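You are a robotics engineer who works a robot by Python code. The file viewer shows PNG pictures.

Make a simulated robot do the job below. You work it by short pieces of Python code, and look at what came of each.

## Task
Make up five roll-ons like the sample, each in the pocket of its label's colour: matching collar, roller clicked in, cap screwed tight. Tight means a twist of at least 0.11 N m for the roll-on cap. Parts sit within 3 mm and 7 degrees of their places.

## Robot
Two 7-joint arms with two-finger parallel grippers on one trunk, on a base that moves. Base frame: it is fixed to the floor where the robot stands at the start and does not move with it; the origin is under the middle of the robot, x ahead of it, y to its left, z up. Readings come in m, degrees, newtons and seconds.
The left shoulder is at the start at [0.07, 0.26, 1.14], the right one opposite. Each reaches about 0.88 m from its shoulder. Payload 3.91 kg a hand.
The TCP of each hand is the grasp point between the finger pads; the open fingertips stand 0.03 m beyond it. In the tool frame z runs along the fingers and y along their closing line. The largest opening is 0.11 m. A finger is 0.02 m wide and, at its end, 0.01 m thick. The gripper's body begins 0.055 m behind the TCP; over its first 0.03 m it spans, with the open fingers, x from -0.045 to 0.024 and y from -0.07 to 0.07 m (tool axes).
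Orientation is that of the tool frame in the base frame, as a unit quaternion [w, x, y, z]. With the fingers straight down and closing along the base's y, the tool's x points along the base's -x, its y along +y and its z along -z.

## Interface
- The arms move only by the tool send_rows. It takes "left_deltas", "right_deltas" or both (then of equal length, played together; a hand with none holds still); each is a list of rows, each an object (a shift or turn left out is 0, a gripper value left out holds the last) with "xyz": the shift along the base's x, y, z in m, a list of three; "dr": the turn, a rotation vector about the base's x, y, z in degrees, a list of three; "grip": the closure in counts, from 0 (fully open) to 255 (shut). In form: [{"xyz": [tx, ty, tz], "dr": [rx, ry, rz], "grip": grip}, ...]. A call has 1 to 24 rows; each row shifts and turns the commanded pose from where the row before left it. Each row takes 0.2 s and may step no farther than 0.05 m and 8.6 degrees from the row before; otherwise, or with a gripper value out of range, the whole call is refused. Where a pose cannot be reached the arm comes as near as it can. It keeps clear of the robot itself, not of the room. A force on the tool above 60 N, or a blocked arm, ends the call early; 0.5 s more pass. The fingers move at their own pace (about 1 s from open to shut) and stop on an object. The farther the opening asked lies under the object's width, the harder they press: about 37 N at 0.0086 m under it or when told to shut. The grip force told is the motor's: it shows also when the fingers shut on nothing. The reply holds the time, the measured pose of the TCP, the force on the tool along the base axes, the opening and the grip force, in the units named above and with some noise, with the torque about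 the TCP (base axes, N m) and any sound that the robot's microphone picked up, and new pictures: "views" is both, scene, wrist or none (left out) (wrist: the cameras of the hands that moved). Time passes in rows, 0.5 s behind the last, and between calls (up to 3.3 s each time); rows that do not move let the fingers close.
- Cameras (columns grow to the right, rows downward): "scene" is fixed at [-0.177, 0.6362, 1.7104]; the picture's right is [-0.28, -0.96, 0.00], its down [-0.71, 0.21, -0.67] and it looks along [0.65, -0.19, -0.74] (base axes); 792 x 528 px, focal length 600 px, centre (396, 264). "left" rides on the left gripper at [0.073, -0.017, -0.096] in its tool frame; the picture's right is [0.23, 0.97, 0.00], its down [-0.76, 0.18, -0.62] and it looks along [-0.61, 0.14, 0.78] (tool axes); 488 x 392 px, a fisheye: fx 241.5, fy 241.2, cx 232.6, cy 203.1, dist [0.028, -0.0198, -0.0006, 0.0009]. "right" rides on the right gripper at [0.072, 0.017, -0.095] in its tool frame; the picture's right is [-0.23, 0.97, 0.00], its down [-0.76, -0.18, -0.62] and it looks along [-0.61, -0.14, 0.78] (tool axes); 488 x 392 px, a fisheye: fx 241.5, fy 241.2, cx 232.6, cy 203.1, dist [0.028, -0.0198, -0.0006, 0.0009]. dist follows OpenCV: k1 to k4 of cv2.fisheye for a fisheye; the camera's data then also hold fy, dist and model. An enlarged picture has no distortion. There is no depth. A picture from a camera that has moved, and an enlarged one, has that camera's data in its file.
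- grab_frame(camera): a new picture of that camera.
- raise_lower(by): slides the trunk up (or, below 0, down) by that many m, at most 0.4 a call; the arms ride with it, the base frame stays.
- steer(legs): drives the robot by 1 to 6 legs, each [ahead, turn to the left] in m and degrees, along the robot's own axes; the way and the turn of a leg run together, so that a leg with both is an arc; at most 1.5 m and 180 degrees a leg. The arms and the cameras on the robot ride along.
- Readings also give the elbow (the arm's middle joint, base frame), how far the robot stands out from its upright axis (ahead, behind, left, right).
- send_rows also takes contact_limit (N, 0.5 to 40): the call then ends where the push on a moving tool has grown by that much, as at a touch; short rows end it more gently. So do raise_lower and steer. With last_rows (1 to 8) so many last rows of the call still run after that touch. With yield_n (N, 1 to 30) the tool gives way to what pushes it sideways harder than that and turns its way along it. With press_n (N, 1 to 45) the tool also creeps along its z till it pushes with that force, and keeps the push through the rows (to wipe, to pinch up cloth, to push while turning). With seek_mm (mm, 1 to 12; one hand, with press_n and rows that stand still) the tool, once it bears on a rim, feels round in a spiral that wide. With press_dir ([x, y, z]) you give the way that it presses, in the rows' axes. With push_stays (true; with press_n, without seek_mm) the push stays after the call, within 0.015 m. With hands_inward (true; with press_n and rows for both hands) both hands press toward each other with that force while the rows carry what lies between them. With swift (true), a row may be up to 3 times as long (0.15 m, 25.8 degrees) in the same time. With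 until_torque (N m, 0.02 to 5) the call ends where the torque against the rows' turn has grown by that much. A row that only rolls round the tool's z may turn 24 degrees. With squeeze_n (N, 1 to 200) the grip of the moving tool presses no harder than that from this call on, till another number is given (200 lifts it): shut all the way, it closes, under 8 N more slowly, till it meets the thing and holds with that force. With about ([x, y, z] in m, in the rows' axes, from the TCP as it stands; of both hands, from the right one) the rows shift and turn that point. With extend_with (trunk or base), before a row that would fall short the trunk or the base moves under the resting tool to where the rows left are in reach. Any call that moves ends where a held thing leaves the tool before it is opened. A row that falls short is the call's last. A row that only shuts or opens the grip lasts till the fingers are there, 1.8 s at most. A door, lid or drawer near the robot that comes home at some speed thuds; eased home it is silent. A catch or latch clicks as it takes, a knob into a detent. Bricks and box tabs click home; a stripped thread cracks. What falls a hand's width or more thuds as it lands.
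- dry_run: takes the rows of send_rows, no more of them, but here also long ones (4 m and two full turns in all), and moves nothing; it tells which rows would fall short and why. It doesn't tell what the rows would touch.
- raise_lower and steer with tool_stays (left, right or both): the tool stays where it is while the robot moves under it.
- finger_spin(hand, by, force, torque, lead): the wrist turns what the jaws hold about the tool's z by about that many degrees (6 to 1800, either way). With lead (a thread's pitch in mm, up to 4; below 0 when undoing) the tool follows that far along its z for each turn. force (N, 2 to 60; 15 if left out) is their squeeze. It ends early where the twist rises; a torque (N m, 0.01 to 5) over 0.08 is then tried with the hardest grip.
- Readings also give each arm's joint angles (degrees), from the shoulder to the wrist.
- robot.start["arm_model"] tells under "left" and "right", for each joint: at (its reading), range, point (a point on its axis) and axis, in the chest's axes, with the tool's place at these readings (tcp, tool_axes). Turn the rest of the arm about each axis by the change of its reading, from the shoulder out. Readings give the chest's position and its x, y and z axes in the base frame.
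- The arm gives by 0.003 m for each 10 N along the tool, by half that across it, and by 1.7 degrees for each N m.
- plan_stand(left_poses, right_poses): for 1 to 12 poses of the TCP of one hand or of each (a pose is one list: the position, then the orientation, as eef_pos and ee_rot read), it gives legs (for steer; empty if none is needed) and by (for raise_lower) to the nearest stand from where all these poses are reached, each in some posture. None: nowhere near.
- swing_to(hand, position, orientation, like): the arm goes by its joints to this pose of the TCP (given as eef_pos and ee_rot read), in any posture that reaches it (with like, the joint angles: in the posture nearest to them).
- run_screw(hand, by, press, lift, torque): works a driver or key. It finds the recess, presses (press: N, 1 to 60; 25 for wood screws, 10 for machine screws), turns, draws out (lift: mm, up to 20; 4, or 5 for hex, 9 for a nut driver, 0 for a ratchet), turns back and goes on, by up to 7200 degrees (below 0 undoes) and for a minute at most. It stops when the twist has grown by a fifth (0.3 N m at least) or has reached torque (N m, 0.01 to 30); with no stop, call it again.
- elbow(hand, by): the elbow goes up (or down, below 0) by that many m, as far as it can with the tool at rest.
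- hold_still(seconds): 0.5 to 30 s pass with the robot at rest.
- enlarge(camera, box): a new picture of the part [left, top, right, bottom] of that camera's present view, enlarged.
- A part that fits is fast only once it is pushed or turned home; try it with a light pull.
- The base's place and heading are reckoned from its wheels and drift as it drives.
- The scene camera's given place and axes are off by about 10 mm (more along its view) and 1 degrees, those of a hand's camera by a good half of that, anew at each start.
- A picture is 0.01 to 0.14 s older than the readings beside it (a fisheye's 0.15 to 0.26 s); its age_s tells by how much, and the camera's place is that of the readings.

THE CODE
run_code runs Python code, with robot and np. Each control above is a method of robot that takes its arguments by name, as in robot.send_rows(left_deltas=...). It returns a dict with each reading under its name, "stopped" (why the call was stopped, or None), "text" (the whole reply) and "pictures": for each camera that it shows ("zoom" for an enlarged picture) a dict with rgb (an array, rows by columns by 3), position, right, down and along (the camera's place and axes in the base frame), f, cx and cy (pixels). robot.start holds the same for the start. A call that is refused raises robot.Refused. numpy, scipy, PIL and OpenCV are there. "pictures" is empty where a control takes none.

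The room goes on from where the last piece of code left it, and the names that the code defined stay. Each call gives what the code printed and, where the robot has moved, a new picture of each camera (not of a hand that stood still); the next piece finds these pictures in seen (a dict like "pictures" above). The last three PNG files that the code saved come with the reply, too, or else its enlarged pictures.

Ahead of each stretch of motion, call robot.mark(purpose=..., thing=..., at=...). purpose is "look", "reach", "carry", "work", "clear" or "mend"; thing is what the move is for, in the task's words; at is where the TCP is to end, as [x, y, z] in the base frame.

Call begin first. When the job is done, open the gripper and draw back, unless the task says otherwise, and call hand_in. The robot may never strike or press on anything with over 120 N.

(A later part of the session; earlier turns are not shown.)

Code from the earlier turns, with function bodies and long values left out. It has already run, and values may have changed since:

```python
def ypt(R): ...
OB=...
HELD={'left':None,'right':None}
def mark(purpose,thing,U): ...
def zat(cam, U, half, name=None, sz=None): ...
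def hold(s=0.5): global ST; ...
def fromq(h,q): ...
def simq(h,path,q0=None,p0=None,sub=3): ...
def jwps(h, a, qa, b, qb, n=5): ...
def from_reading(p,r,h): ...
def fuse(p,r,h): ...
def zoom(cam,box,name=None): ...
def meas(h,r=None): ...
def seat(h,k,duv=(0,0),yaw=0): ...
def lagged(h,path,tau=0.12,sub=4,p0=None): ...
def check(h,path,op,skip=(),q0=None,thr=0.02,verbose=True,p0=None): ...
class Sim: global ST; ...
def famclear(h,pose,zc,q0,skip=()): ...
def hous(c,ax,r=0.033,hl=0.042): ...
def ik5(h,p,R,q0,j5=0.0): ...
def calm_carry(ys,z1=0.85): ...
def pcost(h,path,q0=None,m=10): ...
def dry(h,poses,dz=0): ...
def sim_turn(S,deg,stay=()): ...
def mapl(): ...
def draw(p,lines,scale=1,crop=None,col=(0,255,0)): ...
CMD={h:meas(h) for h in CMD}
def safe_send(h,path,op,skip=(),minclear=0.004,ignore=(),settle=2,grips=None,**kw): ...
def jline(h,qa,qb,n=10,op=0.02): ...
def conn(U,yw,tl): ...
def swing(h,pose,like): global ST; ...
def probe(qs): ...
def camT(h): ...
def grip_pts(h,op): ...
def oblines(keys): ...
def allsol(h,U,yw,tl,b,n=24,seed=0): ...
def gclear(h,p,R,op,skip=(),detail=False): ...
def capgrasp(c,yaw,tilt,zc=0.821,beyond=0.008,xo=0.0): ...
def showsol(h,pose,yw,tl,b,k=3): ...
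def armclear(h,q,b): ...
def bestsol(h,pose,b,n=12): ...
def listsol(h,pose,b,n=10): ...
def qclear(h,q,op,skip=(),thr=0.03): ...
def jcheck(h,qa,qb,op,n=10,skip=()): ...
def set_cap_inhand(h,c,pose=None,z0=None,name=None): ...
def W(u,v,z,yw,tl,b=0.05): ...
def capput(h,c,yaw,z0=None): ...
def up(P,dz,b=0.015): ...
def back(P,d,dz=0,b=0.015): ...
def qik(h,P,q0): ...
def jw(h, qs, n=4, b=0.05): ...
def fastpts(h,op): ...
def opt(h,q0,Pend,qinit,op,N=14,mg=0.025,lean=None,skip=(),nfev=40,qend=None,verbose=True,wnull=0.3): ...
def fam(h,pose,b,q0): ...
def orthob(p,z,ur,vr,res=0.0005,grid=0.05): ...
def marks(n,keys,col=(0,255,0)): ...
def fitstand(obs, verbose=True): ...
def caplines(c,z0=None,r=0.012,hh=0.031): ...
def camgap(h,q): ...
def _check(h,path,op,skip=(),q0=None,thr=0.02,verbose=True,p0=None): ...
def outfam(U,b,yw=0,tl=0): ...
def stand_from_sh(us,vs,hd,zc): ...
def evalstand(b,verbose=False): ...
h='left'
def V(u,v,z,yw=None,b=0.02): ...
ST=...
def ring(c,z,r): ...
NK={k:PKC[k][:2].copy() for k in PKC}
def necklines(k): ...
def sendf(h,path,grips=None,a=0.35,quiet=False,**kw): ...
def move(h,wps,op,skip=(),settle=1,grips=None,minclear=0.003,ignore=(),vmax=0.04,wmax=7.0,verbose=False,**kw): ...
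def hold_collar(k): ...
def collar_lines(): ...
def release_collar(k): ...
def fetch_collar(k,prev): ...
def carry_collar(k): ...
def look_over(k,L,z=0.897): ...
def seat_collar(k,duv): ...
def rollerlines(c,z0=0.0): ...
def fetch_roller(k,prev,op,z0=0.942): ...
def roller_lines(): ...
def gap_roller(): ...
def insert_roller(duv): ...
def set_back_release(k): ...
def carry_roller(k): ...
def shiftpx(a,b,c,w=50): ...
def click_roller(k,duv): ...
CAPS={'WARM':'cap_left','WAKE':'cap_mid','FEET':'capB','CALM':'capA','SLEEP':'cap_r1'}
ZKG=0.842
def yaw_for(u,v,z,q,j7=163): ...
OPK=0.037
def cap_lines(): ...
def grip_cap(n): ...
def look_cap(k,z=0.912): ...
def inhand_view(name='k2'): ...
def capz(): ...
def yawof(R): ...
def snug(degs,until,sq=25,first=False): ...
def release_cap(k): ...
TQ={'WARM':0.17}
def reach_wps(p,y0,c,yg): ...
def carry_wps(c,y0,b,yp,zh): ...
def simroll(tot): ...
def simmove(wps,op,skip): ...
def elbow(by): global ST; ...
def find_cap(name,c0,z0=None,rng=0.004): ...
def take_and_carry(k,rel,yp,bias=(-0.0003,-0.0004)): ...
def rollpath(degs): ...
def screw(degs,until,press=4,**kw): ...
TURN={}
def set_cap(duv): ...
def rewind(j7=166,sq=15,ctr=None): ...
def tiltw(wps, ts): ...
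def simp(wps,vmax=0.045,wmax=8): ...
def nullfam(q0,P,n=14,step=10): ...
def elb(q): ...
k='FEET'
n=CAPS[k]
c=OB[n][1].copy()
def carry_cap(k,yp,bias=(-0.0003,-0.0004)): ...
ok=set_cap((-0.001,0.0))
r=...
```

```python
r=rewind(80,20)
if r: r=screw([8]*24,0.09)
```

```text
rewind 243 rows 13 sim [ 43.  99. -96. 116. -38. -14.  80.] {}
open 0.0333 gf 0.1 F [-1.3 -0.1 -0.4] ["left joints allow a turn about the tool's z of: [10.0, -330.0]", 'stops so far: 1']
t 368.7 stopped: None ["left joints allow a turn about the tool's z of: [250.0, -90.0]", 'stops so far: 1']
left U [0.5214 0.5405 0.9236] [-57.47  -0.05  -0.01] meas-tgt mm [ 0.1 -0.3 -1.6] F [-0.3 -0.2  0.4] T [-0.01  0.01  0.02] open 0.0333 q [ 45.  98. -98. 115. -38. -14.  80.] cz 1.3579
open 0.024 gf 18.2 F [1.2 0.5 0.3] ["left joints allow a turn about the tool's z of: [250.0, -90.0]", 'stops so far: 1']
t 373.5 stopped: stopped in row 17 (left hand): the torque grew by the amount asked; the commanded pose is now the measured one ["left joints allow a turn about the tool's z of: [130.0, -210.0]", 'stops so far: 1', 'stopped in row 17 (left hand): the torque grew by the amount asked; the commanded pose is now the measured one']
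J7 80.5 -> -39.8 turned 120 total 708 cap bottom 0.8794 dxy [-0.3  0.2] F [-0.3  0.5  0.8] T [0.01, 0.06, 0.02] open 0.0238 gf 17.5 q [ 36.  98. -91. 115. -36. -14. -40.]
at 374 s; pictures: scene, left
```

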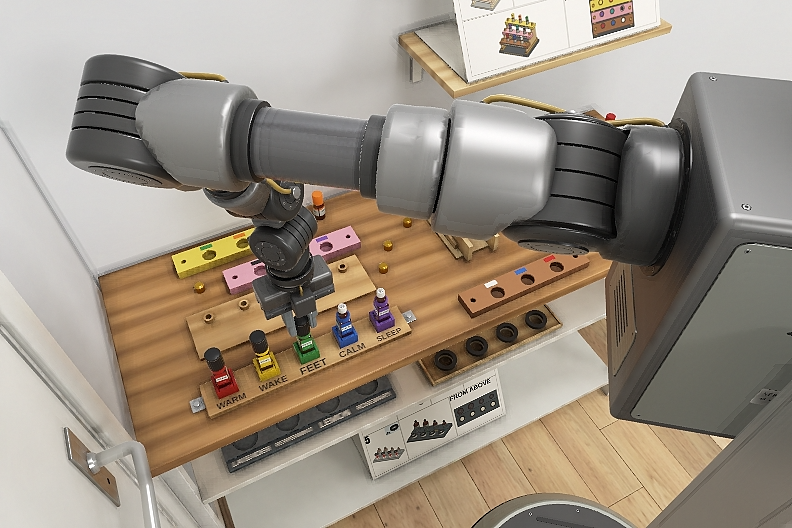

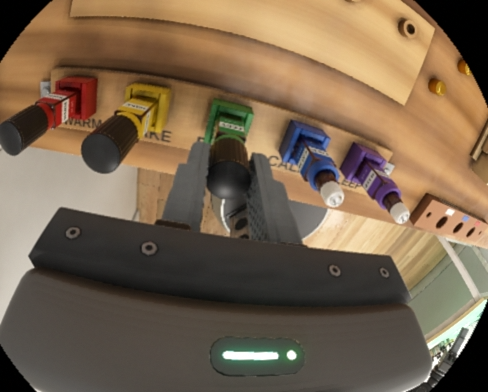

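```python
r=snug([0,2,2,2,2,2,2,0,0,0],0.24,sq=25,first=True)
print([l for l in r['text'].split('\n') if 'left_torque' in l or 'sound' in l])
```

```text
t 376.8 stopped: None ["left joints allow a turn about the tool's z of: [120.0, -220.0]", 'stops so far: 1']
J7 -39.8 -> -51.3 yaw -177.74 -> 170.85 cap bottom 0.8794 F [0.5 0.8 0.5] T [-0.03, -0.02, 0.21] open 0.0239 gf 21.6
['left_torque: [-0.03, -0.02, 0.21]']
at 377 s; pictures: scene, left
```

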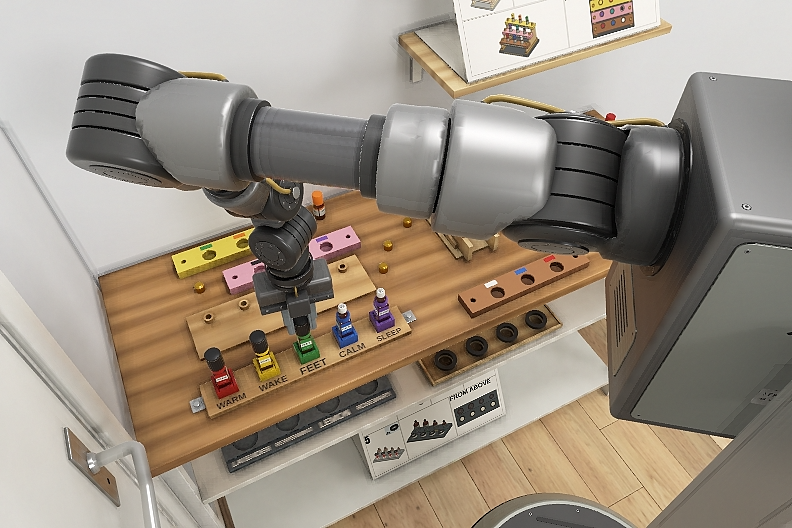

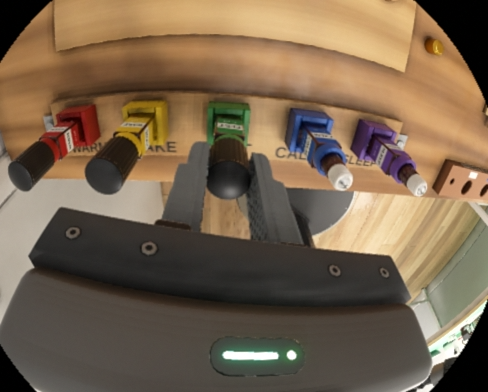

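```python
TQ['FEET']=0.21; TURN['FEET']+=12
def survey(prev,k2,ygs,yp=315,lo=0,hi=99):
    n2=CAPS[k2]; c2=OB[n2][1].copy(); p=CMD[h][0].copy(); y0=yawof(CMD[h][1])%360
    q0=qik(h,CMD[h],np.array(ST['left_joint angles'])); print('now',q0.round(0),elb(q0).round(3))
    for q in [x for x in nullfam(q0,CMD[h],n=10,step=12) if lo<x[0]<hi]:
        for yg in ygs:
            with Sim() as S:
                ST['left_joint angles']=q.tolist(); H0=HELD[h]; HELD[h]=None
                print(q.round(0),'elbow',elb(q).round(3),'dz %.3f'%(elb(q)-elb(q0))[2],'yg',yg)
                simmove(reach_wps(p,y0,c2,yg),OPK,('neck'+prev,'ring'+prev,'in'+prev,n2)); HELD[h]=H0
                simmove(carry_wps(c2,yg,NK[k2],yp,0.9525),0.024,('neck'+k2,n2))
print({a:OB[a] for a in OB if 'cap' in a})
survey('FEET','CALM',[185],lo=60,hi=115)
```

```text
{'cap_r1': ('c', array([ 0.5538, -0.0294]), 0.0125, 0.831), 'capA': ('c', array([0.6004, 0.    ]), 0.0125, 0.831)}
now [ 35.  98. -90. 115. -36. -14. -52.] [0.454 0.663 1.377]
[  62.   99. -112.  115.  -42.  -15.  -54.] elbow [0.438 0.675 1.362] dz -0.015 yg 185
   rows 17 end [  68.   16. -101.   54.  -64.   -8.   -8.] min margin 9 [ 73.  39. -96. 100. -75. -16.   8.] {'j5/ledge': 0.0088, 'finger/nut3': 0.0192}
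   rows 18 end [ 52.  94. -92. 124. -54. -19. 107.] min margin 3 [ 68.  48. -87. 108. -81. -18.  61.] {'j5/ledge': 0.0074}
[  72.  100. -120.  115.  -44.  -15.  -54.] elbow [0.432 0.679 1.356] dz -0.022 yg 185
   rows 17 end [  70.   15. -107.   56.  -61.   -4.   -4.] min margin 14 [  77.   39. -104.  100.  -70.  -14.   10.] {'j5/ledge': 0.0133, 'finger/nut3': 0.0192}
   rows 18 end [ 60.  94. -99. 124. -55. -19. 107.] min margin 7 [ 72.  47. -94. 109. -77. -17.  62.] {'j5/ledge': 0.0122}
[  81.  101. -126.  114.  -47.  -15.  -55.] elbow [0.424 0.683 1.347] dz -0.030 yg 185
   rows 17 end [  72.   15. -113.   57.  -58.   -0.   -1.] min margin 19 [  81.   38. -111.  101.  -65.  -12.   11.] {'j5/ledge': 0.0181, 'finger/nut3': 0.0192}
   rows 18 end [  68.   94. -106.  124.  -56.  -19.  107.] min margin 11 [  76.   47. -101.  109.  -73.  -16.   63.] {'j5/ledge': 0.0169}
[  90.  103. -133.  114.  -50.  -16.  -56.] elbow [0.415 0.688 1.337] dz -0.040 yg 185
   rows 17 end [  74.   14. -119.   58.  -54.    3.    3.] min margin 20 [  91.  105. -127.  116.  -56.  -16.  -55.] {'finger/nut3': 0.0192}
   rows 18 end [  75.   94. -113.  124.  -57.  -19.  106.] min margin 15 [  80.   46. -108.  110.  -69.  -14.   64.] {}
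[ 100.  105. -138.  114.  -55.  -17.  -57.] elbow [0.404 0.693 1.323] dz -0.055 yg 185
   rows 17 end [  76.   13. -124.   60.  -51.    5.    6.] min margin 14 [  96.   76. -133.  116.  -55.  -14.  -22.] {'finger/nut3': 0.0192}
   rows 18 end [  82.   95. -119.  124.  -58.  -19.  106.] min margin 19 [  83.   95. -117.  125.  -61.  -18.  107.] {}
[ 109.  108. -142.  113.  -60.  -18.  -58.] elbow [0.39  0.697 1.304] dz -0.073 yg 185
   rows 17 end [  78.   12. -129.   61.  -48.    8.    9.] min margin 6 [ 105.   83. -141.  116.  -56.  -13.  -29.] {'finger/nut3': 0.0192}
   rows 18 end [  89.   95. -125.  124.  -59.  -19.  106.] min margin 19 [  90.   96. -123.  125.  -62.  -18.  107.] {}
at 377 s; pictures: none, as the robot has not moved
```

```python
def go_cap(prev,k2,yg,by):
    global k,n,c
    release_cap(prev); k=k2; n=CAPS[k]; c=OB[n][1].copy()
    mark('reach','cap for '+k,np.r_[c,ZKG])
    if by: elbow(by)
    p=CMD[h][0].copy(); y0=yawof(CMD[h][1]); yg=y0+(yg-y0+180)%360-180; W0=reach_wps(p,y0,c,yg)
    path,Q,mg=simp(W0[:-1]); print('margin',mg,Q[-1].round(0))
    if mg>10:
        r=move(h,W0[:-1],OPK,skip=('neck'+prev,'ring'+prev,'in'+prev,n),settle=3,vmax=0.045,wmax=8,minclear=0.008)
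        if r and not r['stopped']:
            zat('left',np.r_[c,0.818],40,'k1'); return find_cap('k1',c)
rel=go_cap('FEET','CALM',185,-0.045)
```

```text
open 0.037 gf 0.1 F [-1.1  0.4 -0.2] ["left joints allow a turn about the tool's z of: [120.0, -220.0]", 'stops so far: 1']
elbow [  90.  102. -132.  114.  -50.  -16.  -56.] [0.42  0.688 1.337] None [ 0.7  0.7 -1. ]
margin 19.471846042684163 [  78.   16. -118.   64.  -57.    2.    5.]
rows 16 margin 19 near {}
t 383.3 stopped: None ["left joints allow a turn about the tool's z of: [190.0, -190.0]", 'stops so far: 1']
left U [ 0.6003 -0.0004  0.8732] [-174.97   -0.09   -0.11] meas-tgt mm [-0.1 -1.1  0.6] F [ 0.4 -1.  -0.1] T [0.   0.01 0.01] open 0.037 q [  76.   16. -114.   64.  -59.    0.    4.] cz 1.3598
cap at [ 0.6015 -0.0011] rel. to hand mm [ 1.27 -0.02] score 116
at 383 s; pictures: scene, left, o3.png
```

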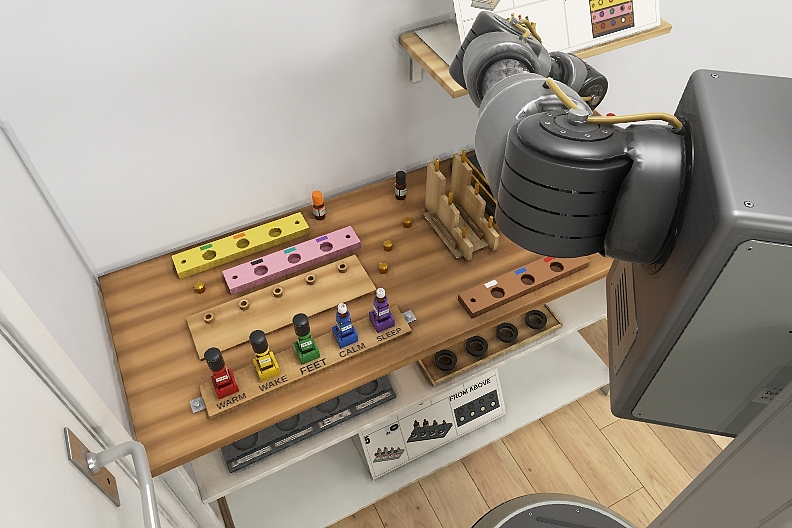

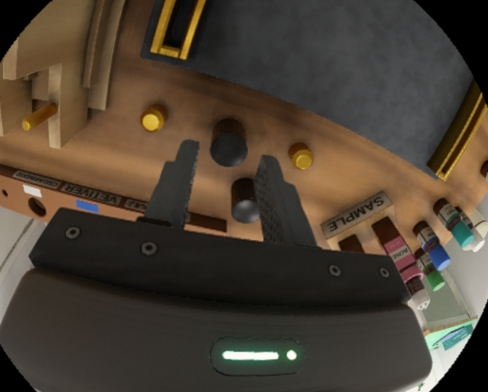

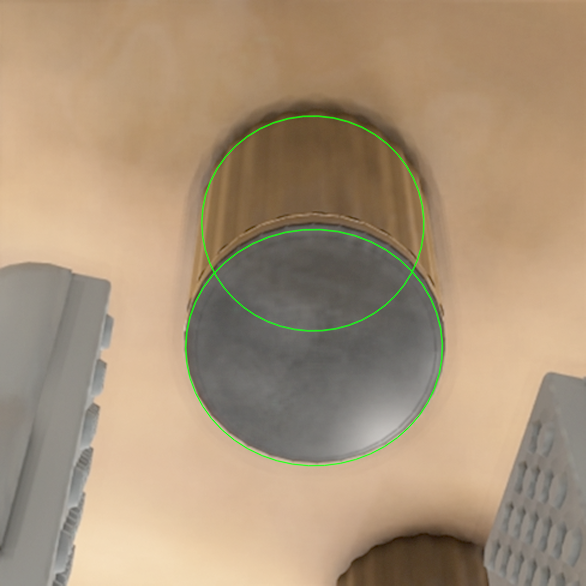

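```python
def take_cap(rel):
    c=CMD[h][0][:2]+rel; yg=yawof(CMD[h][1]); OB[n]=('c',c,0.0125,0.831)
    r=move(h,[V(c[0],c[1],0.862,yg,0.004),V(c[0],c[1],ZKG,yg)],OPK,skip=(n,),vmax=0.02,minclear=0.005)
    return bool(r and not r['stopped'] and grip_cap(n))
if take_cap(rel): print(carry_cap(k,-55,bias=(-0.0008,-0.0003)))
```

```text
rows 4 margin 24 near {'finger/table': 0.0122, 'j5/ledge': 0.0193}
t 384.5 stopped: None ["left joints allow a turn about the tool's z of: [190.0, -360.0]", 'stops so far: 1']
left U [ 0.6012 -0.0004  0.842 ] [-174.97   -0.06   -0.1 ] meas-tgt mm [-1.   0.1  0.1] F [-0.4 -0.2 -0.4] T [-0.02  0.02  0.  ] open 0.037 q [  73.   14. -116.   57.  -57.    1.    1.] cz 1.3598
open 0.0243 gf 18.2 F [0.4 0.8 0.4] ["left joints allow a turn about the tool's z of: [190.0, -360.0]", 'stops so far: 1']
left rows 18 ik err 0.0002 joint margin 13 6 [  78.   47. -105.  109.  -71.  -15.   59.] end q [  71.   94. -110.  124.  -56.  -19.   96.] max dq [ 3.  6.  3. 11.  4.  4. 11.] elbow [0.463 0.656 1.35 ] 
  near: {'j5/ledge': (0.0182, 1), 'held/table': (0.0196, 0)}
  with lag: {'finger/table': (0.0138, 0.0), 'held/table': (0.0019, 0.0)}
rows 18 margin 13 near {'held/table': 0.0019, 'finger/table': 0.0138, 'j5/ledge': 0.0182}
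t 390.2 stopped: None ["left joints allow a turn about the tool's z of: [260.0, -70.0]", 'stops so far: 1']
left U [0.5216 0.4691 0.9521] [-55.    -0.04  -0.03] meas-tgt mm [ 0.  -0.4 -1.1] F [ 0.6  0.3 -0.4] T [0.   0.02 0.02] open 0.0243 q [  69.   94. -107.  124.  -56.  -19.   97.] cz 1.3557
px per mm tool x,y [[3.3, -12.8], [15.0, 2.8]]
h2 px per mm u,v,z [[8.7, 8.7], [9.6, -8.0], [0.1, 6.1]]
h3 px per mm u,v,z [[-6.1, -10.8], [-13.9, 5.5], [-1.0, -9.1]]
True
at 390 s; pictures: scene, left, o2.png, o1.png
```

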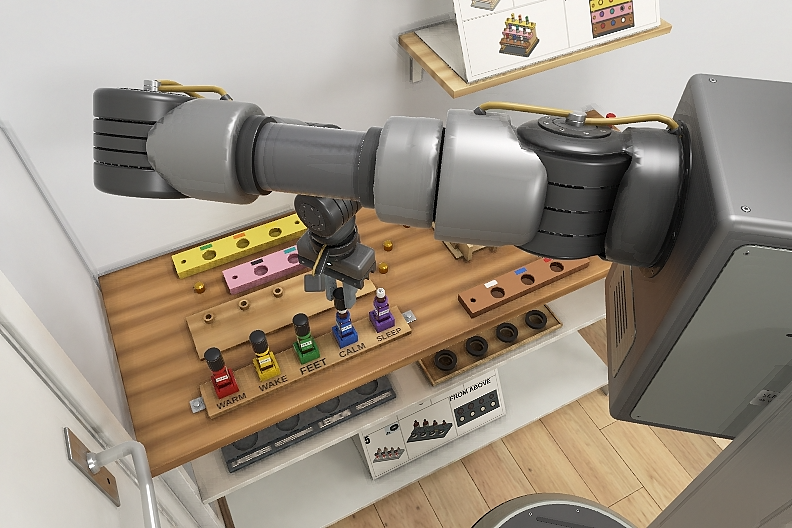

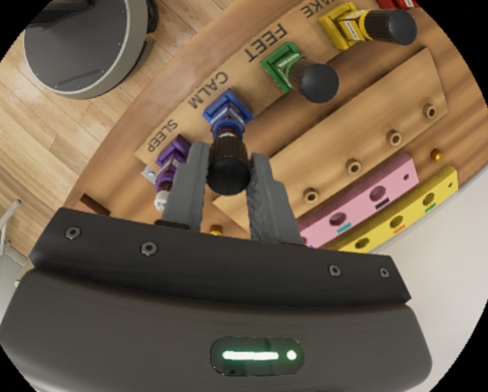

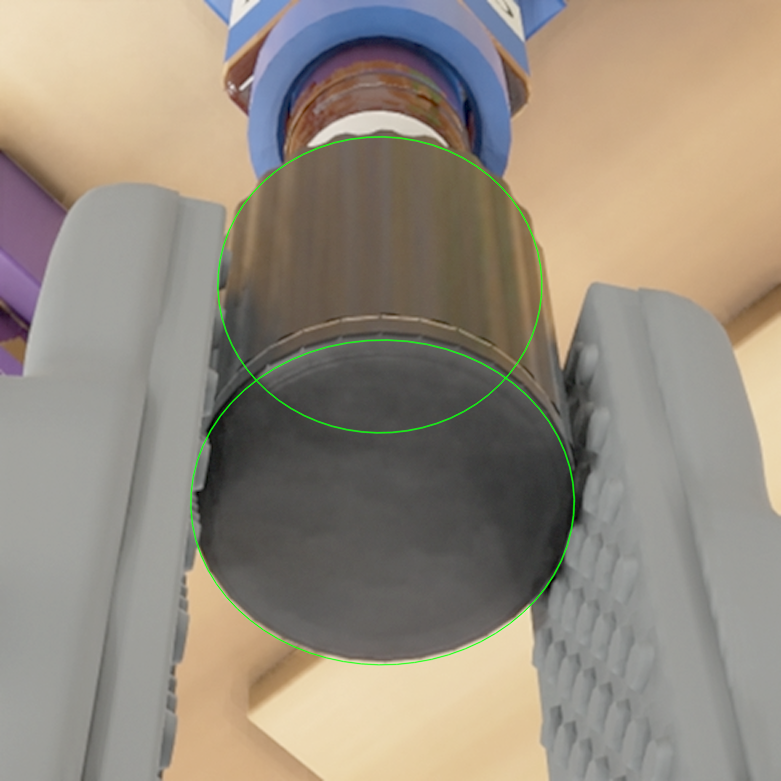

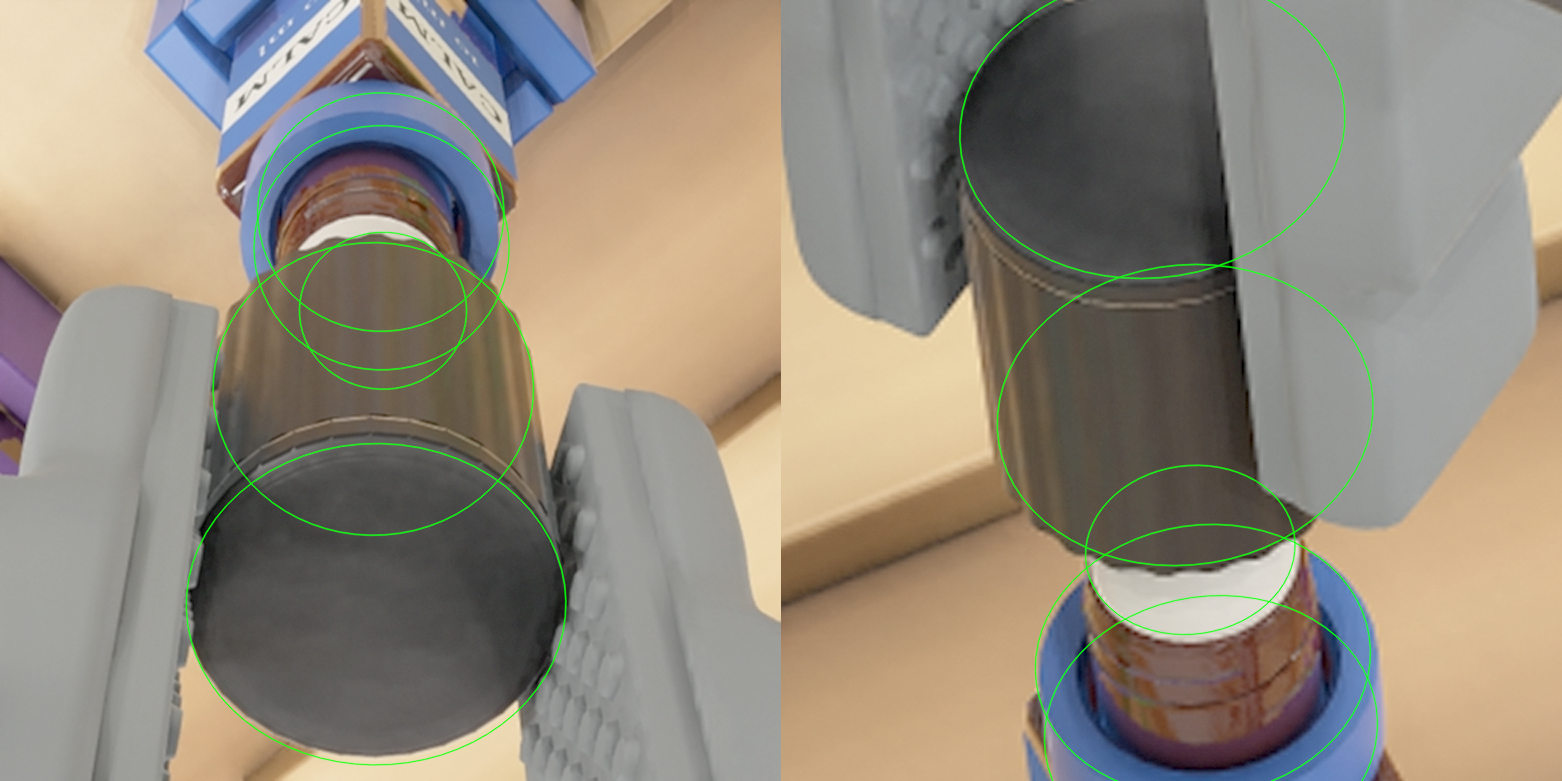

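```python
ok=set_cap((-0.0001,0.0)); print(ok); look_cap(k,0.90)
if ok and 0.8875<capz()<0.8895:
    mark('work','cap on '+k,np.r_[NK[k],0.923])
    r=screw([4,8]+[12]*20+[8],0.08,squeeze_n=20)
```

```text
t 392.9 stopped: stopped in row 11 (left hand): the force on the tool changed by as much as was asked; the commanded pose now lies on the row's line, as far along as the tool got ["left joints allow a turn about the tool's z of: [260.0, -70.0]", 'stops so far: 1', "stopped in row 11 (left hand): the force on the tool changed by as much as was asked; the commanded pose now lies on the row's line, as far along as the tool got"]
left U [0.5221 0.4687 0.9306] [-55.    -0.06  -0.07] meas-tgt mm [ 1.7 -1.2  5.5] F [ 0.4  0.1 -0.5] T [-0.03  0.03 -0.02] open 0.0243 q [  67.   92. -110.  121.  -51.  -20.   95.] cz 1.3557
cap bottom 0.8886
True
h2 px per mm u,v,z [[9.2, 9.1], [10.2, -8.4], [0.1, 6.6]]
h3 px per mm u,v,z [[-6.0, -10.8], [-13.8, 5.5], [-1.0, -8.9]]
t 397.9 stopped: None ["left joints allow a turn about the tool's z of: [0.0, -330.0]", 'stops so far: 1']
J7 95.0 -> -165.3 turned 260 total 260 cap bottom 0.8865 dxy [0.3 1. ] F [0.3 0.  2.5] T [0.03, 0.0, 0.02] open 0.0243 gf 17.9 q [  52.   92.  -97.  121.  -50.  -20. -165.]
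at 398 s; pictures: scene, left, o1.png
```

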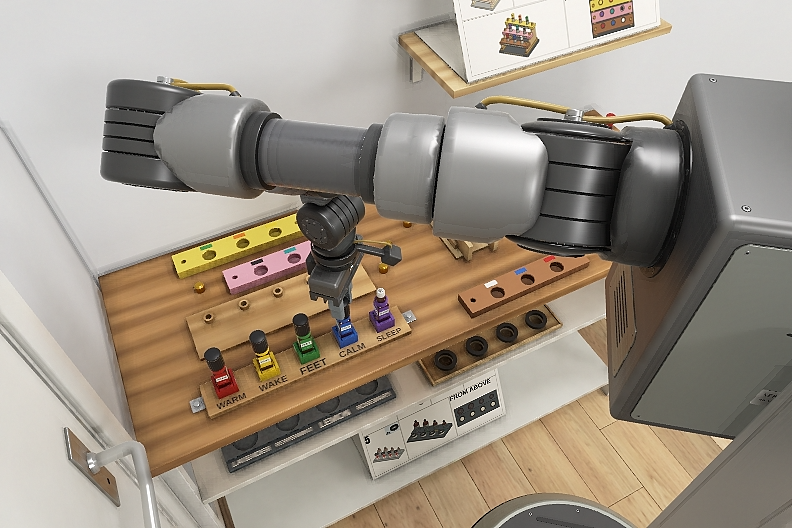

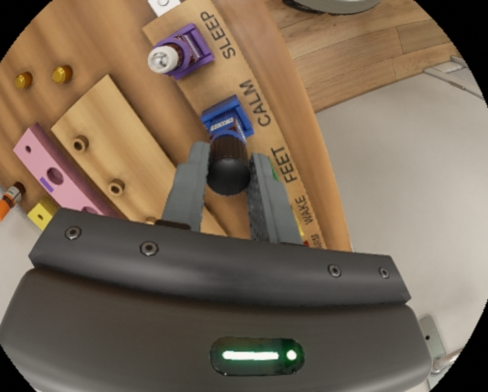

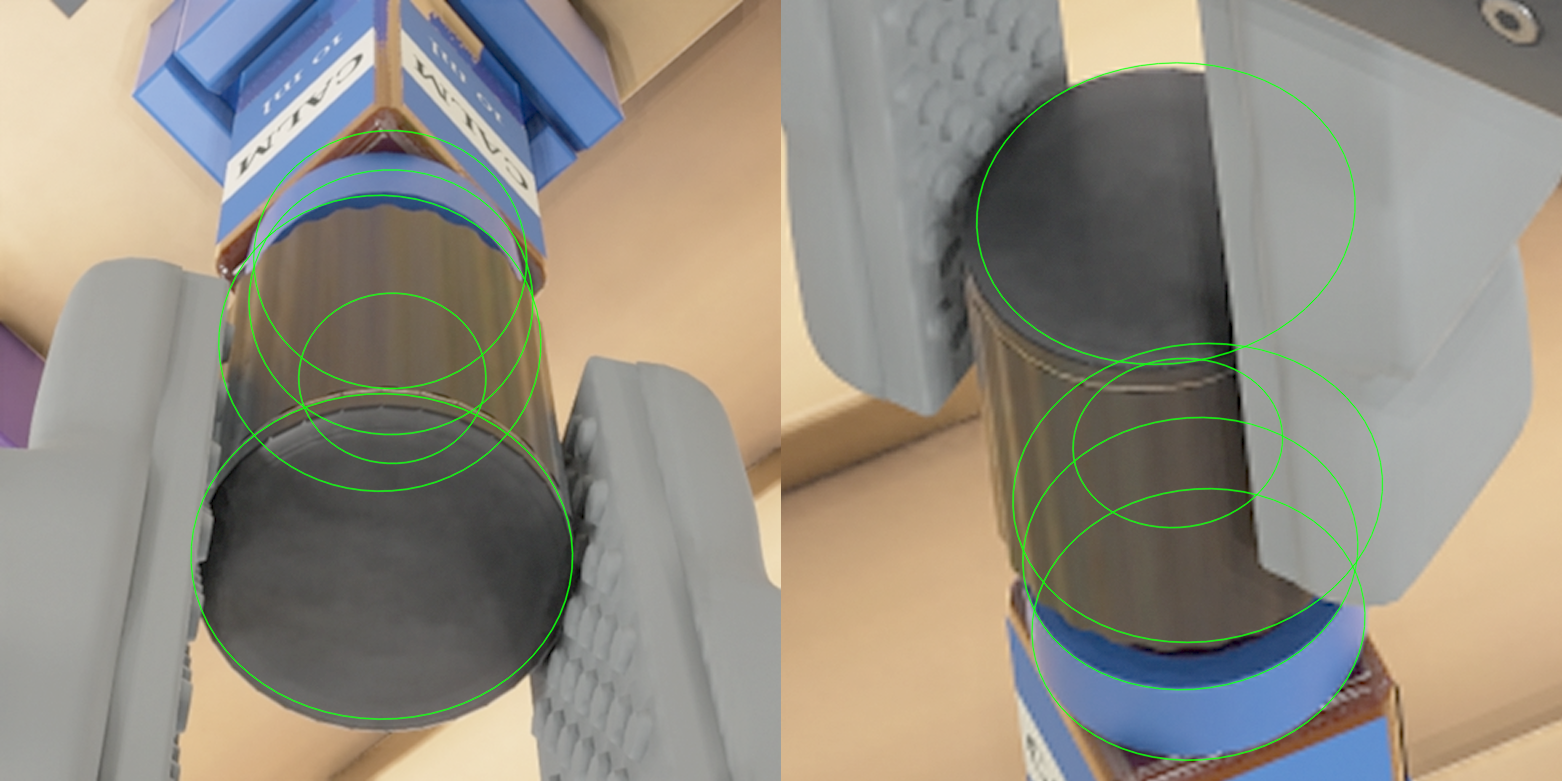

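```python
r=rewind(166,15)
if r: r=screw([8]+[14]*23,0.08)
```

```text
rewind 331 rows 16 sim [ 54.  92. -98. 121. -50. -20. 166.] {}
open 0.0333 gf 0.0 F [ 0.5 -0.4  0. ] ["left joints allow a turn about the tool's z of: [0.0, -330.0]", 'stops so far: 1']
t 402.2 stopped: None ["left joints allow a turn about the tool's z of: [330.0, 0.0]", 'stops so far: 1']
left U [0.5221 0.469  0.9283] [16.1  -0.01  0.02] meas-tgt mm [-0.6  0.6 -1.1] F [ 0.   0.  -0.2] T [ 0.01 -0.    0.02] open 0.0333 q [ 41.  92. -85. 121. -49. -20. 166.] cz 1.3557
open 0.0239 gf 14.5 F [-0.1  1.   0.8] ["left joints allow a turn about the tool's z of: [330.0, 0.0]", 'stops so far: 1']
t 408.7 stopped: None ["left joints allow a turn about the tool's z of: [0.0, -330.0]", 'stops so far: 1']
J7 166.1 -> -164.4 turned 330 total 590 cap bottom 0.8817 dxy [ 0.3 -0.2] F [0.1 0.8 3.2] T [0.04, 0.02, 0.02] open 0.0239 gf 15.0 q [  29.   92.  -75.  121.  -48.  -21. -164.]
at 409 s; pictures: scene, left
```

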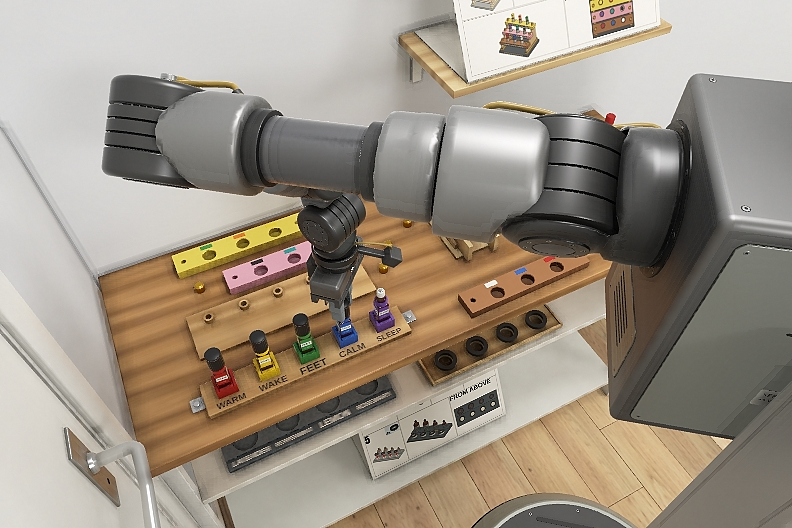

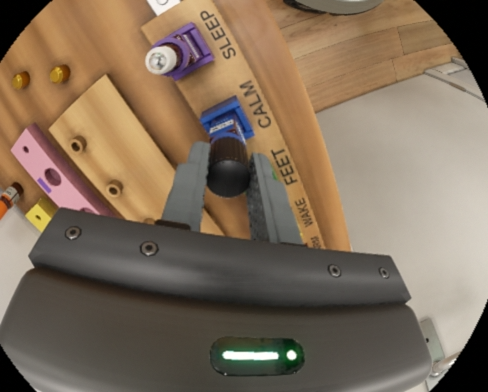

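```python
r=rewind(90,20)
if r: r=screw([8]*24,0.09)
if r and r['stopped'] and 695<TURN[k]<715:
    d=(719.5-TURN[k])/6; r=snug([0]+[d]*6+[0,0,0],0.24,sq=25,first=True); TURN[k]+=6*d
    print([l for l in r['text'].split('\n') if 'left_torque' in l or 'sound' in l],r['left_joint angles'])
```

```text
rewind 255 rows 13 sim [ 30.  92. -76. 121. -48. -20.  90.] {}
open 0.0333 gf 0.0 F [-0.9 -0.7 -0.2] ["left joints allow a turn about the tool's z of: [0.0, -330.0]", 'stops so far: 1']
t 412.3 stopped: None ["left joints allow a turn about the tool's z of: [260.0, -80.0]", 'stops so far: 1']
left U [0.5221 0.4689 0.9235] [-59.6    0.01   0.01] meas-tgt mm [-0.4 -0.4 -0.9] F [0.8 0.3 1.5] T [0.   0.   0.02] open 0.0333 q [ 24.  92. -70. 121. -48. -20.  90.] cz 1.3551
open 0.0239 gf 18.1 F [ 0.1 -0.9  0.7] ["left joints allow a turn about the tool's z of: [260.0, -80.0]", 'stops so far: 1']
t 417.0 stopped: stopped in row 16 (left hand): the torque grew by the amount asked; the commanded pose is now the measured one ["left joints allow a turn about the tool's z of: [140.0, -190.0]", 'stops so far: 1', 'stopped in row 16 (left hand): the torque grew by the amount asked; the commanded pose is now the measured one']
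J7 90.4 -> -26.4 turned 117 total 707 cap bottom 0.8796 dxy [-0.1  0.1] F [-1.5 -0.   0.1] T [-0.01, 0.04, 0.02] open 0.0239 gf 17.7 q [ 21.  91. -67. 121. -48. -20. -26.]
t 420.3 stopped: None ["left joints allow a turn about the tool's z of: [130.0, -210.0]", 'stops so far: 1']
J7 -26.4 -> -38.7 yaw -176.13 -> 171.69 cap bottom 0.8796 F [-0.4  0.9  0.8] T [-0.03, 0.05, 0.13] open 0.0239 gf 21.2
['left_torque: [-0.03, 0.05, 0.13]'] [20.8, 91.4, -66.9, 120.5, -47.6, -20.3, -38.7]
at 420 s; pictures: scene, left
```

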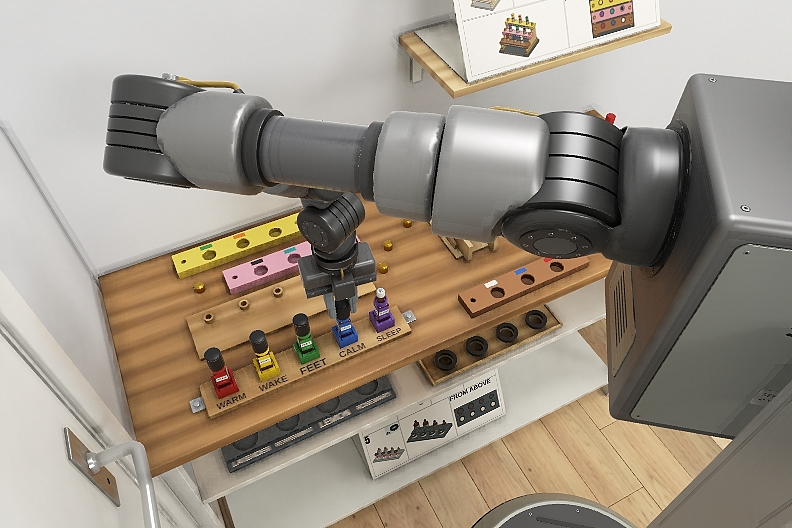

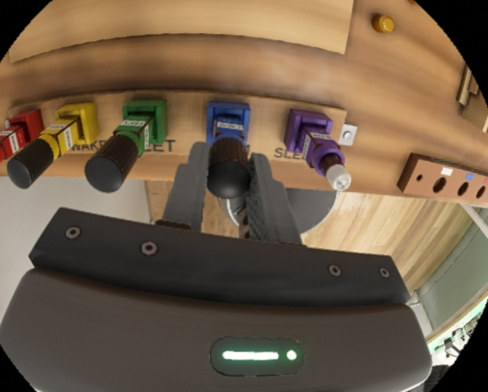

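```python
print([hold(0.5)['left_torque'][2] for i in range(3)])
```

```text
[0.1, 0.1, 0.11]
at 422 s; pictures: scene
```

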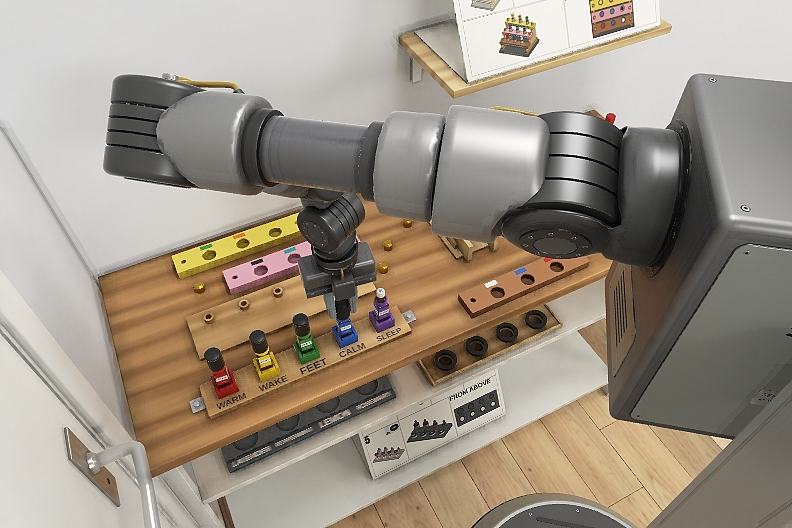

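```python
r=snug([2,2,2,2,0,0,0],0.16,sq=25); TURN[k]+=8
print([l for l in r['text'].split('\n') if 'left_torque' in l or 'sound' in l]); print([hold(0.5)['left_torque'][2] for i in range(2)])
```

```text
t 424.1 stopped: None ["left joints allow a turn about the tool's z of: [120.0, -210.0]", 'stops so far: 1']
J7 -38.7 -> -46.8 yaw 171.36 -> 163.66 cap bottom 0.8796 F [ 0.7 -0.2 -0.7] T [-0.06, 0.05, 0.17] open 0.0239 gf 20.8
['left_torque: [-0.06, 0.05, 0.17]']
[0.19, 0.16]
at 425 s; pictures: scene, left
```

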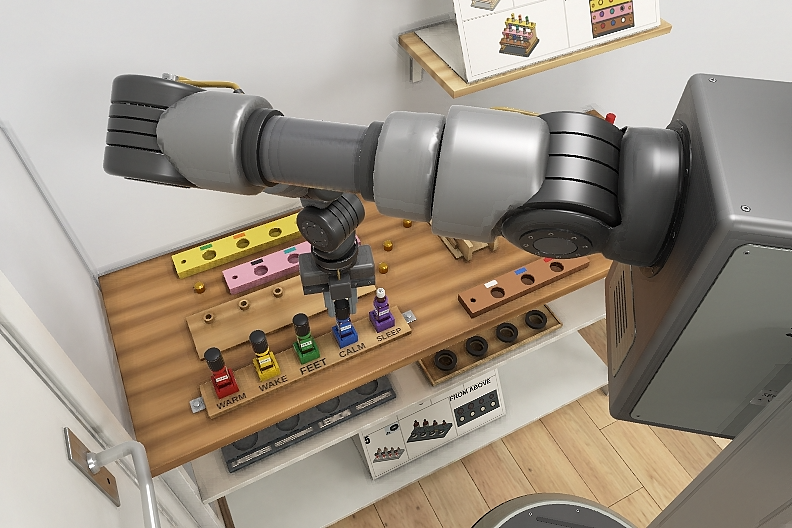

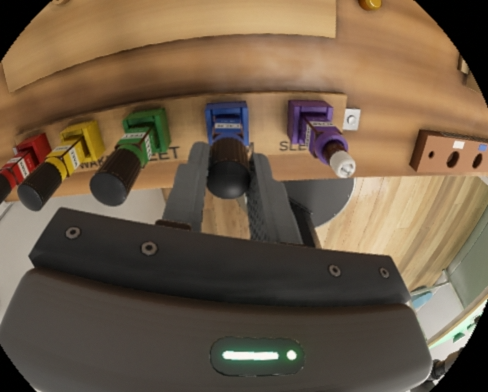

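```python
TQ['CALM']=0.17
q0=qik(h,CMD[h],np.array(ST['left_joint angles']))
for q in nullfam(q0,CMD[h],n=14,step=12): print(q.round(0),elb(q).round(4))
def survey(prev,k2,ygs,yp=305,lo=0,hi=99):
    n2=CAPS[k2]; c2=OB[n2][1].copy(); p=CMD[h][0].copy(); y0=yawof(CMD[h][1])%360
    q0=qik(h,CMD[h],np.array(ST['left_joint angles']))
    for q in [x for x in nullfam(q0,CMD[h],n=14,step=12) if lo<x[0]<hi]:
        for yg in ygs:
            with Sim() as S:
                ST['left_joint angles']=q.tolist(); H0=HELD[h]; HELD[h]=None
                print(q.round(0),'dz %.3f'%(elb(q)-elb(q0))[2],'yg',yg)
                simmove(reach_wps(p,y0,c2,yg),OPK,('neck'+prev,'ring'+prev,'in'+prev,n2)); HELD[h]=H0
                simmove(carry_wps(c2,yg,NK[k2],yp,0.9525),0.024,('neck'+k2,n2))
survey('CALM','SLEEP',[185],lo=75,hi=125)
```

```text
[-61. 120. -20. 121.  -6. -17. -39.] [0.5713 0.5133 1.4153]
[-57. 114. -17. 121. -14. -18. -41.] [0.5551 0.5464 1.4093]
[-52. 108. -14. 121. -23. -18. -42.] [0.537  0.5767 1.3981]
[-47. 102. -12. 121. -31. -19. -44.] [0.5181 0.603  1.3828]
[-40.  97. -13. 121. -38. -19. -45.] [0.502  0.6217 1.3672]
[-32.  94. -18. 121. -43. -20. -46.] [0.4917 0.6321 1.3561]
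[-23.  93. -26. 120. -45. -20. -46.] [0.4866 0.6368 1.3502]
[-14.  92. -34. 120. -46. -20. -47.] [0.4838 0.6392 1.347 ]
[ -5.  92. -42. 120. -47. -20. -47.] [0.4821 0.6407 1.345 ]
[  3.  92. -50. 120. -47. -20. -47.] [0.4808 0.6417 1.3435]
[ 12.  91. -58. 120. -48. -20. -47.] [0.4799 0.6425 1.3422]
[ 21.  91. -67. 120. -48. -20. -47.] [0.4791 0.6432 1.3413]
[ 29.  91. -75. 120. -48. -20. -47.] [0.4784 0.6437 1.3404]
[ 38.  91. -83. 120. -48. -20. -47.] [0.4777 0.6443 1.3397]
[ 46.  91. -92. 120. -49. -20. -47.] [0.4771 0.6447 1.3388]
[  55.   91. -100.  120.  -49.  -20.  -47.] [0.4764 0.6453 1.3381]
[  64.   91. -108.  120.  -49.  -20.  -47.] [0.4758 0.6457 1.3372]
[  72.   91. -117.  120.  -50.  -20.  -47.] [0.475  0.6464 1.3363]
[  81.   92. -125.  120.  -50.  -20.  -47.] [0.4741 0.647  1.3352]
[  90.   92. -133.  120.  -50.  -20.  -47.] [0.473  0.6478 1.3338]
[  98.   92. -142.  120.  -51.  -21.  -48.] [0.4716 0.6489 1.332 ]
[  81.   92. -125.  120.  -50.  -20.  -47.] dz -0.006 yg 185
   rows 16 end [  73.   11. -113.   61.  -59.   -3.    6.] min margin 19 [  81.   34. -111.   99.  -65.  -11.   12.] {}
   rows 17 end [  70.   83. -103.  127.  -63.  -22.  112.] min margin 11 [  77.   47. -101.  109.  -73.  -15.   71.] {}
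[  90.   92. -133.  120.  -50.  -20.  -47.] dz -0.007 yg 185
   rows 16 end [  75.   10. -119.   62.  -56.    0.   10.] min margin 17 [  92.   94. -130.  123.  -57.  -20.  -46.] {}
   rows 17 end [  76.   83. -111.  127.  -62.  -21.  112.] min margin 15 [  81.   46. -108.  110.  -69.  -14.   71.] {}
[  98.   92. -142.  120.  -51.  -21.  -48.] dz -0.009 yg 185
   rows 16 end [  76.    9. -124.   64.  -52.    3.   13.] min margin 9 [ 101.   95. -138.  123.  -58.  -20.  -46.] {}
   rows 17 end [  82.   83. -118.  127.  -61.  -21.  112.] min margin 16 [  84.   83. -116.  128.  -64.  -20.  113.] {}
at 425 s; pictures: none, as the robot has not moved
```

```python
rel=go_cap('CALM','SLEEP',185,-0.007)
```

```text
open 0.0367 gf 0.0 F [-0.7  0.  -0.1] ["left joints allow a turn about the tool's z of: [120.0, -210.0]", 'stops so far: 1']
elbow [ 21.  91. -67. 120. -48. -21. -46.] [0.48  0.642 1.34 ] None [ 0.5  0.5 -0.2]
margin 1.0 [ 66.  14. -88.  62. -75. -18.  -2.]
at 427 s; pictures: scene, left
```

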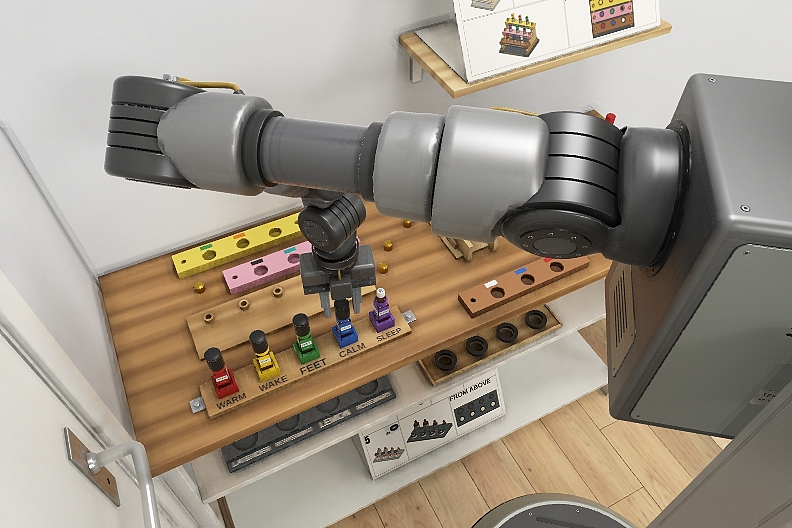

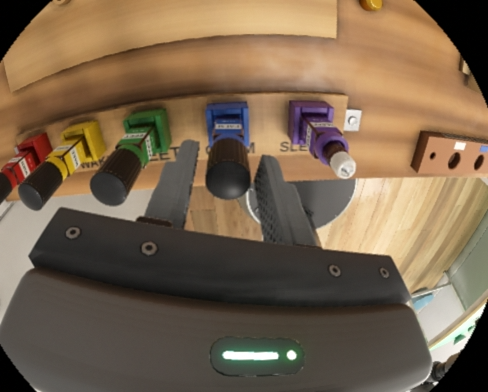

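```python
p=CMD[h][0].copy(); y0=yawof(CMD[h][1])
with Sim() as S:
    simmove([V(p[0],p[1],0.968,y0+1,0.012),V(p[0]+0.04,p[1]-0.03,0.985,y0+4)],OPK,('neckCALM','ringCALM','inCALM'))
    qa=np.array(ST['left_joint angles'])
for T,qi in (((0.56,0.12,0.94),[84,36,-118,100,-62,-8,10]),((0.55,-0.01,0.905),[80,18,-119,75,-58,-2,10]),((0.5538,-0.0294,0.873),[78,12,-119,66,-57,0,10])):
    qb=qik(h,V(*T,185)[:2],np.array(qi,float)); print(T,qa.round(0),qb.round(0))
    for s_ in np.linspace(0,1,11):
        P=fromq(h,qa+(qb-qa)*s_); print('   ',P[0].round(3),np.round(ypt(P[1])),elb(qa+(qb-qa)*s_).round(3))
```

```text
   rows 4 end [ 29.  91. -55. 122. -67. -13. -36.] min margin 17 [ 29.  91. -55. 122. -67. -13. -36.] {}
(0.56, 0.12, 0.94) [ 29.  91. -55. 122. -67. -13. -36.] [  86.   37. -116.  103.  -63.  -10.   18.]
    [0.562 0.439 0.985] [168.  -0.   0.] [0.485 0.639 1.345]
    [0.554 0.404 0.962] [172.   2.   3.] [0.498 0.623 1.316]
    [0.547 0.367 0.943] [175.   5.   6.] [0.513 0.602 1.291]
    [0.54  0.328 0.93 ] [178.   7.   7.] [0.529 0.576 1.271]
    [0.534 0.29  0.92 ] [180.   9.   8.] [0.546 0.545 1.258]
    [0.53  0.254 0.915] [-179.   10.    8.] [0.562 0.51  1.252]
    [0.529 0.221 0.913] [-178.   10.    7.] [0.577 0.474 1.252]
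    [0.53  0.191 0.915] [-177.   10.    5.] [0.59  0.435 1.259]
    [0.535 0.164 0.92 ] [-177.    8.    4.] [0.6   0.396 1.273]
    [0.545 0.141 0.928] [-176.    4.    2.] [0.606 0.358 1.292]
    [0.56 0.12 0.94] [-175.   -0.    0.] [0.607 0.321 1.317]
(0.55, -0.01, 0.905) [ 29.  91. -55. 122. -67. -13. -36.] [  82.   16. -116.   78.  -61.   -2.   16.]
    [0.562 0.439 0.985] [168.  -0.   0.] [0.485 0.639 1.345]
    [0.556 0.396 0.95 ] [173.   4.   4.] [0.502 0.617 1.304]
    [0.549 0.349 0.922] [177.   7.   7.] [0.521 0.586 1.27 ]
    [0.541 0.299 0.9  ] [-180.   11.    8.] [0.539 0.548 1.243]
    [0.534 0.249 0.884] [-178.   14.    8.] [0.556 0.503 1.224]
    [0.528 0.2   0.874] [-177.   15.    7.] [0.57  0.453 1.215]
    [0.524 0.154 0.869] [-176.   15.    6.] [0.581 0.4   1.214]
    [0.524 0.11  0.869] [-176.   14.    4.] [0.587 0.346 1.223]
    [0.527 0.069 0.875] [-176.   11.    2.] [0.587 0.293 1.238]
    [0.536 0.029 0.887] [-176.    6.    1.] [0.58  0.241 1.26 ]
    [ 0.55  -0.01   0.905] [-175.   -0.    0.] [0.567 0.193 1.288]
(0.5538, -0.0294, 0.873) [ 29.  91. -55. 122. -67. -13. -36.] [  78.   12. -118.   68.  -58.   -0.   12.]
    [0.562 0.439 0.985] [168.  -0.   0.] [0.485 0.639 1.345]
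    [0.556 0.397 0.946] [173.   4.   4.] [0.503 0.616 1.302]
    [0.549 0.349 0.912] [178.   8.   7.] [0.521 0.583 1.264]
    [0.541 0.299 0.885] [-179.   12.    8.] [0.539 0.542 1.235]
    [0.533 0.249 0.864] [-177.   15.    7.] [0.555 0.495 1.214]
    [0.527 0.199 0.85 ] [-176.   17.    6.] [0.568 0.442 1.202]
    [0.523 0.151 0.841] [-175.   17.    5.] [0.576 0.387 1.199]
    [0.523 0.105 0.838] [-175.   15.    3.] [0.579 0.33  1.205]
    [0.528 0.061 0.842] [-175.   11.    1.] [0.576 0.274 1.219]
    [0.539 0.016 0.853] [-175.    6.    0.] [0.566 0.22  1.239]
    [ 0.554 -0.029  0.873] [-175.   -0.    0.] [0.549 0.17  1.264]
at 427 s; pictures: none, as the robot has not moved
```

```python
for T,qi in (((0.565,0.12,0.955),[84,36,-118,100,-62,-8,10]),((0.575,0.26,0.965),[86,58,-118,112,-62,-14,0])):
    qb=qik(h,V(*T,183)[:2],np.array(qi,float)); print(T,qb.round(0)); jcheck(h,qa,qb,OPK)
```

```text
(0.565, 0.12, 0.955) [  87.   37. -116.  104.  -64.   -8.   16.]
0.0 [0.562 0.439 0.985] [168.  -0.   0.] tip z 0.955 el [0.48 0.64 1.35] {}
0.1 [0.554 0.404 0.963] [171.   2.   4.] tip z 0.933 el [0.5  0.62 1.32] {}
0.2 [0.547 0.366 0.946] [175.   5.   6.] tip z 0.916 el [0.51 0.6  1.29] {'finger/neckSLEEP': 0.0101}
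0.3 [0.541 0.327 0.933] [177.   7.   8.] tip z 0.904 el [0.53 0.58 1.27] {}
0.4 [0.536 0.289 0.925] [179.   9.   8.] tip z 0.896 el [0.55 0.55 1.26] {}
0.5 [0.533 0.253 0.922] [180.  10.   8.] tip z 0.892 el [0.56 0.51 1.26] {}
0.6 [0.532 0.219 0.922] [-179.   10.    7.] tip z 0.892 el [0.58 0.47 1.26] {}
0.7 [0.534 0.189 0.925] [-179.    9.    6.] tip z 0.895 el [0.59 0.44 1.27] {}
0.8 [0.539 0.163 0.931] [-179.    7.    4.] tip z 0.902 el [0.6  0.4  1.28] {}
0.9 [0.55  0.14  0.941] [-178.    4.    2.] tip z 0.911 el [0.61 0.36 1.3 ] {}
1.0 [0.565 0.12  0.955] [-177.   -0.    0.] tip z 0.925 el [0.61 0.32 1.33] {}
(0.575, 0.26, 0.965) [  88.   59. -117.  116.  -64.  -13.    5.]
0.0 [0.562 0.439 0.985] [168.  -0.   0.] tip z 0.955 el [0.48 0.64 1.35] {}
0.1 [0.556 0.418 0.972] [170.   1.   2.] tip z 0.942 el [0.49 0.63 1.33] {}
0.2 [0.55  0.395 0.961] [173.   3.   4.] tip z 0.931 el [0.5  0.62 1.31] {'finger/neckSLEEP': 0.0275}
0.3 [0.546 0.372 0.953] [175.   4.   5.] tip z 0.923 el [0.51 0.6  1.3 ] {'finger/neckSLEEP': 0.015}
0.4 [0.544 0.349 0.948] [177.   5.   6.] tip z 0.918 el [0.53 0.59 1.29] {'finger/neckSLEEP': 0.0193}
0.5 [0.543 0.328 0.945] [178.   5.   6.] tip z 0.915 el [0.54 0.57 1.29] {}
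0.6 [0.544 0.309 0.944] [179.   5.   5.] tip z 0.914 el [0.55 0.55 1.29] {}
0.7 [0.548 0.292 0.946] [180.   5.   4.] tip z 0.916 el [0.56 0.53 1.3 ] {}
0.8 [0.554 0.279 0.95 ] [-179.    4.    3.] tip z 0.920 el [0.57 0.51 1.3 ] {}
0.9 [0.563 0.268 0.956] [-178.    2.    2.] tip z 0.926 el [0.58 0.49 1.32] {}
1.0 [0.575 0.26  0.965] [-177.   -0.    0.] tip z 0.935 el [0.59 0.47 1.33] {}
at 427 s; pictures: none, as the robot has not moved
```

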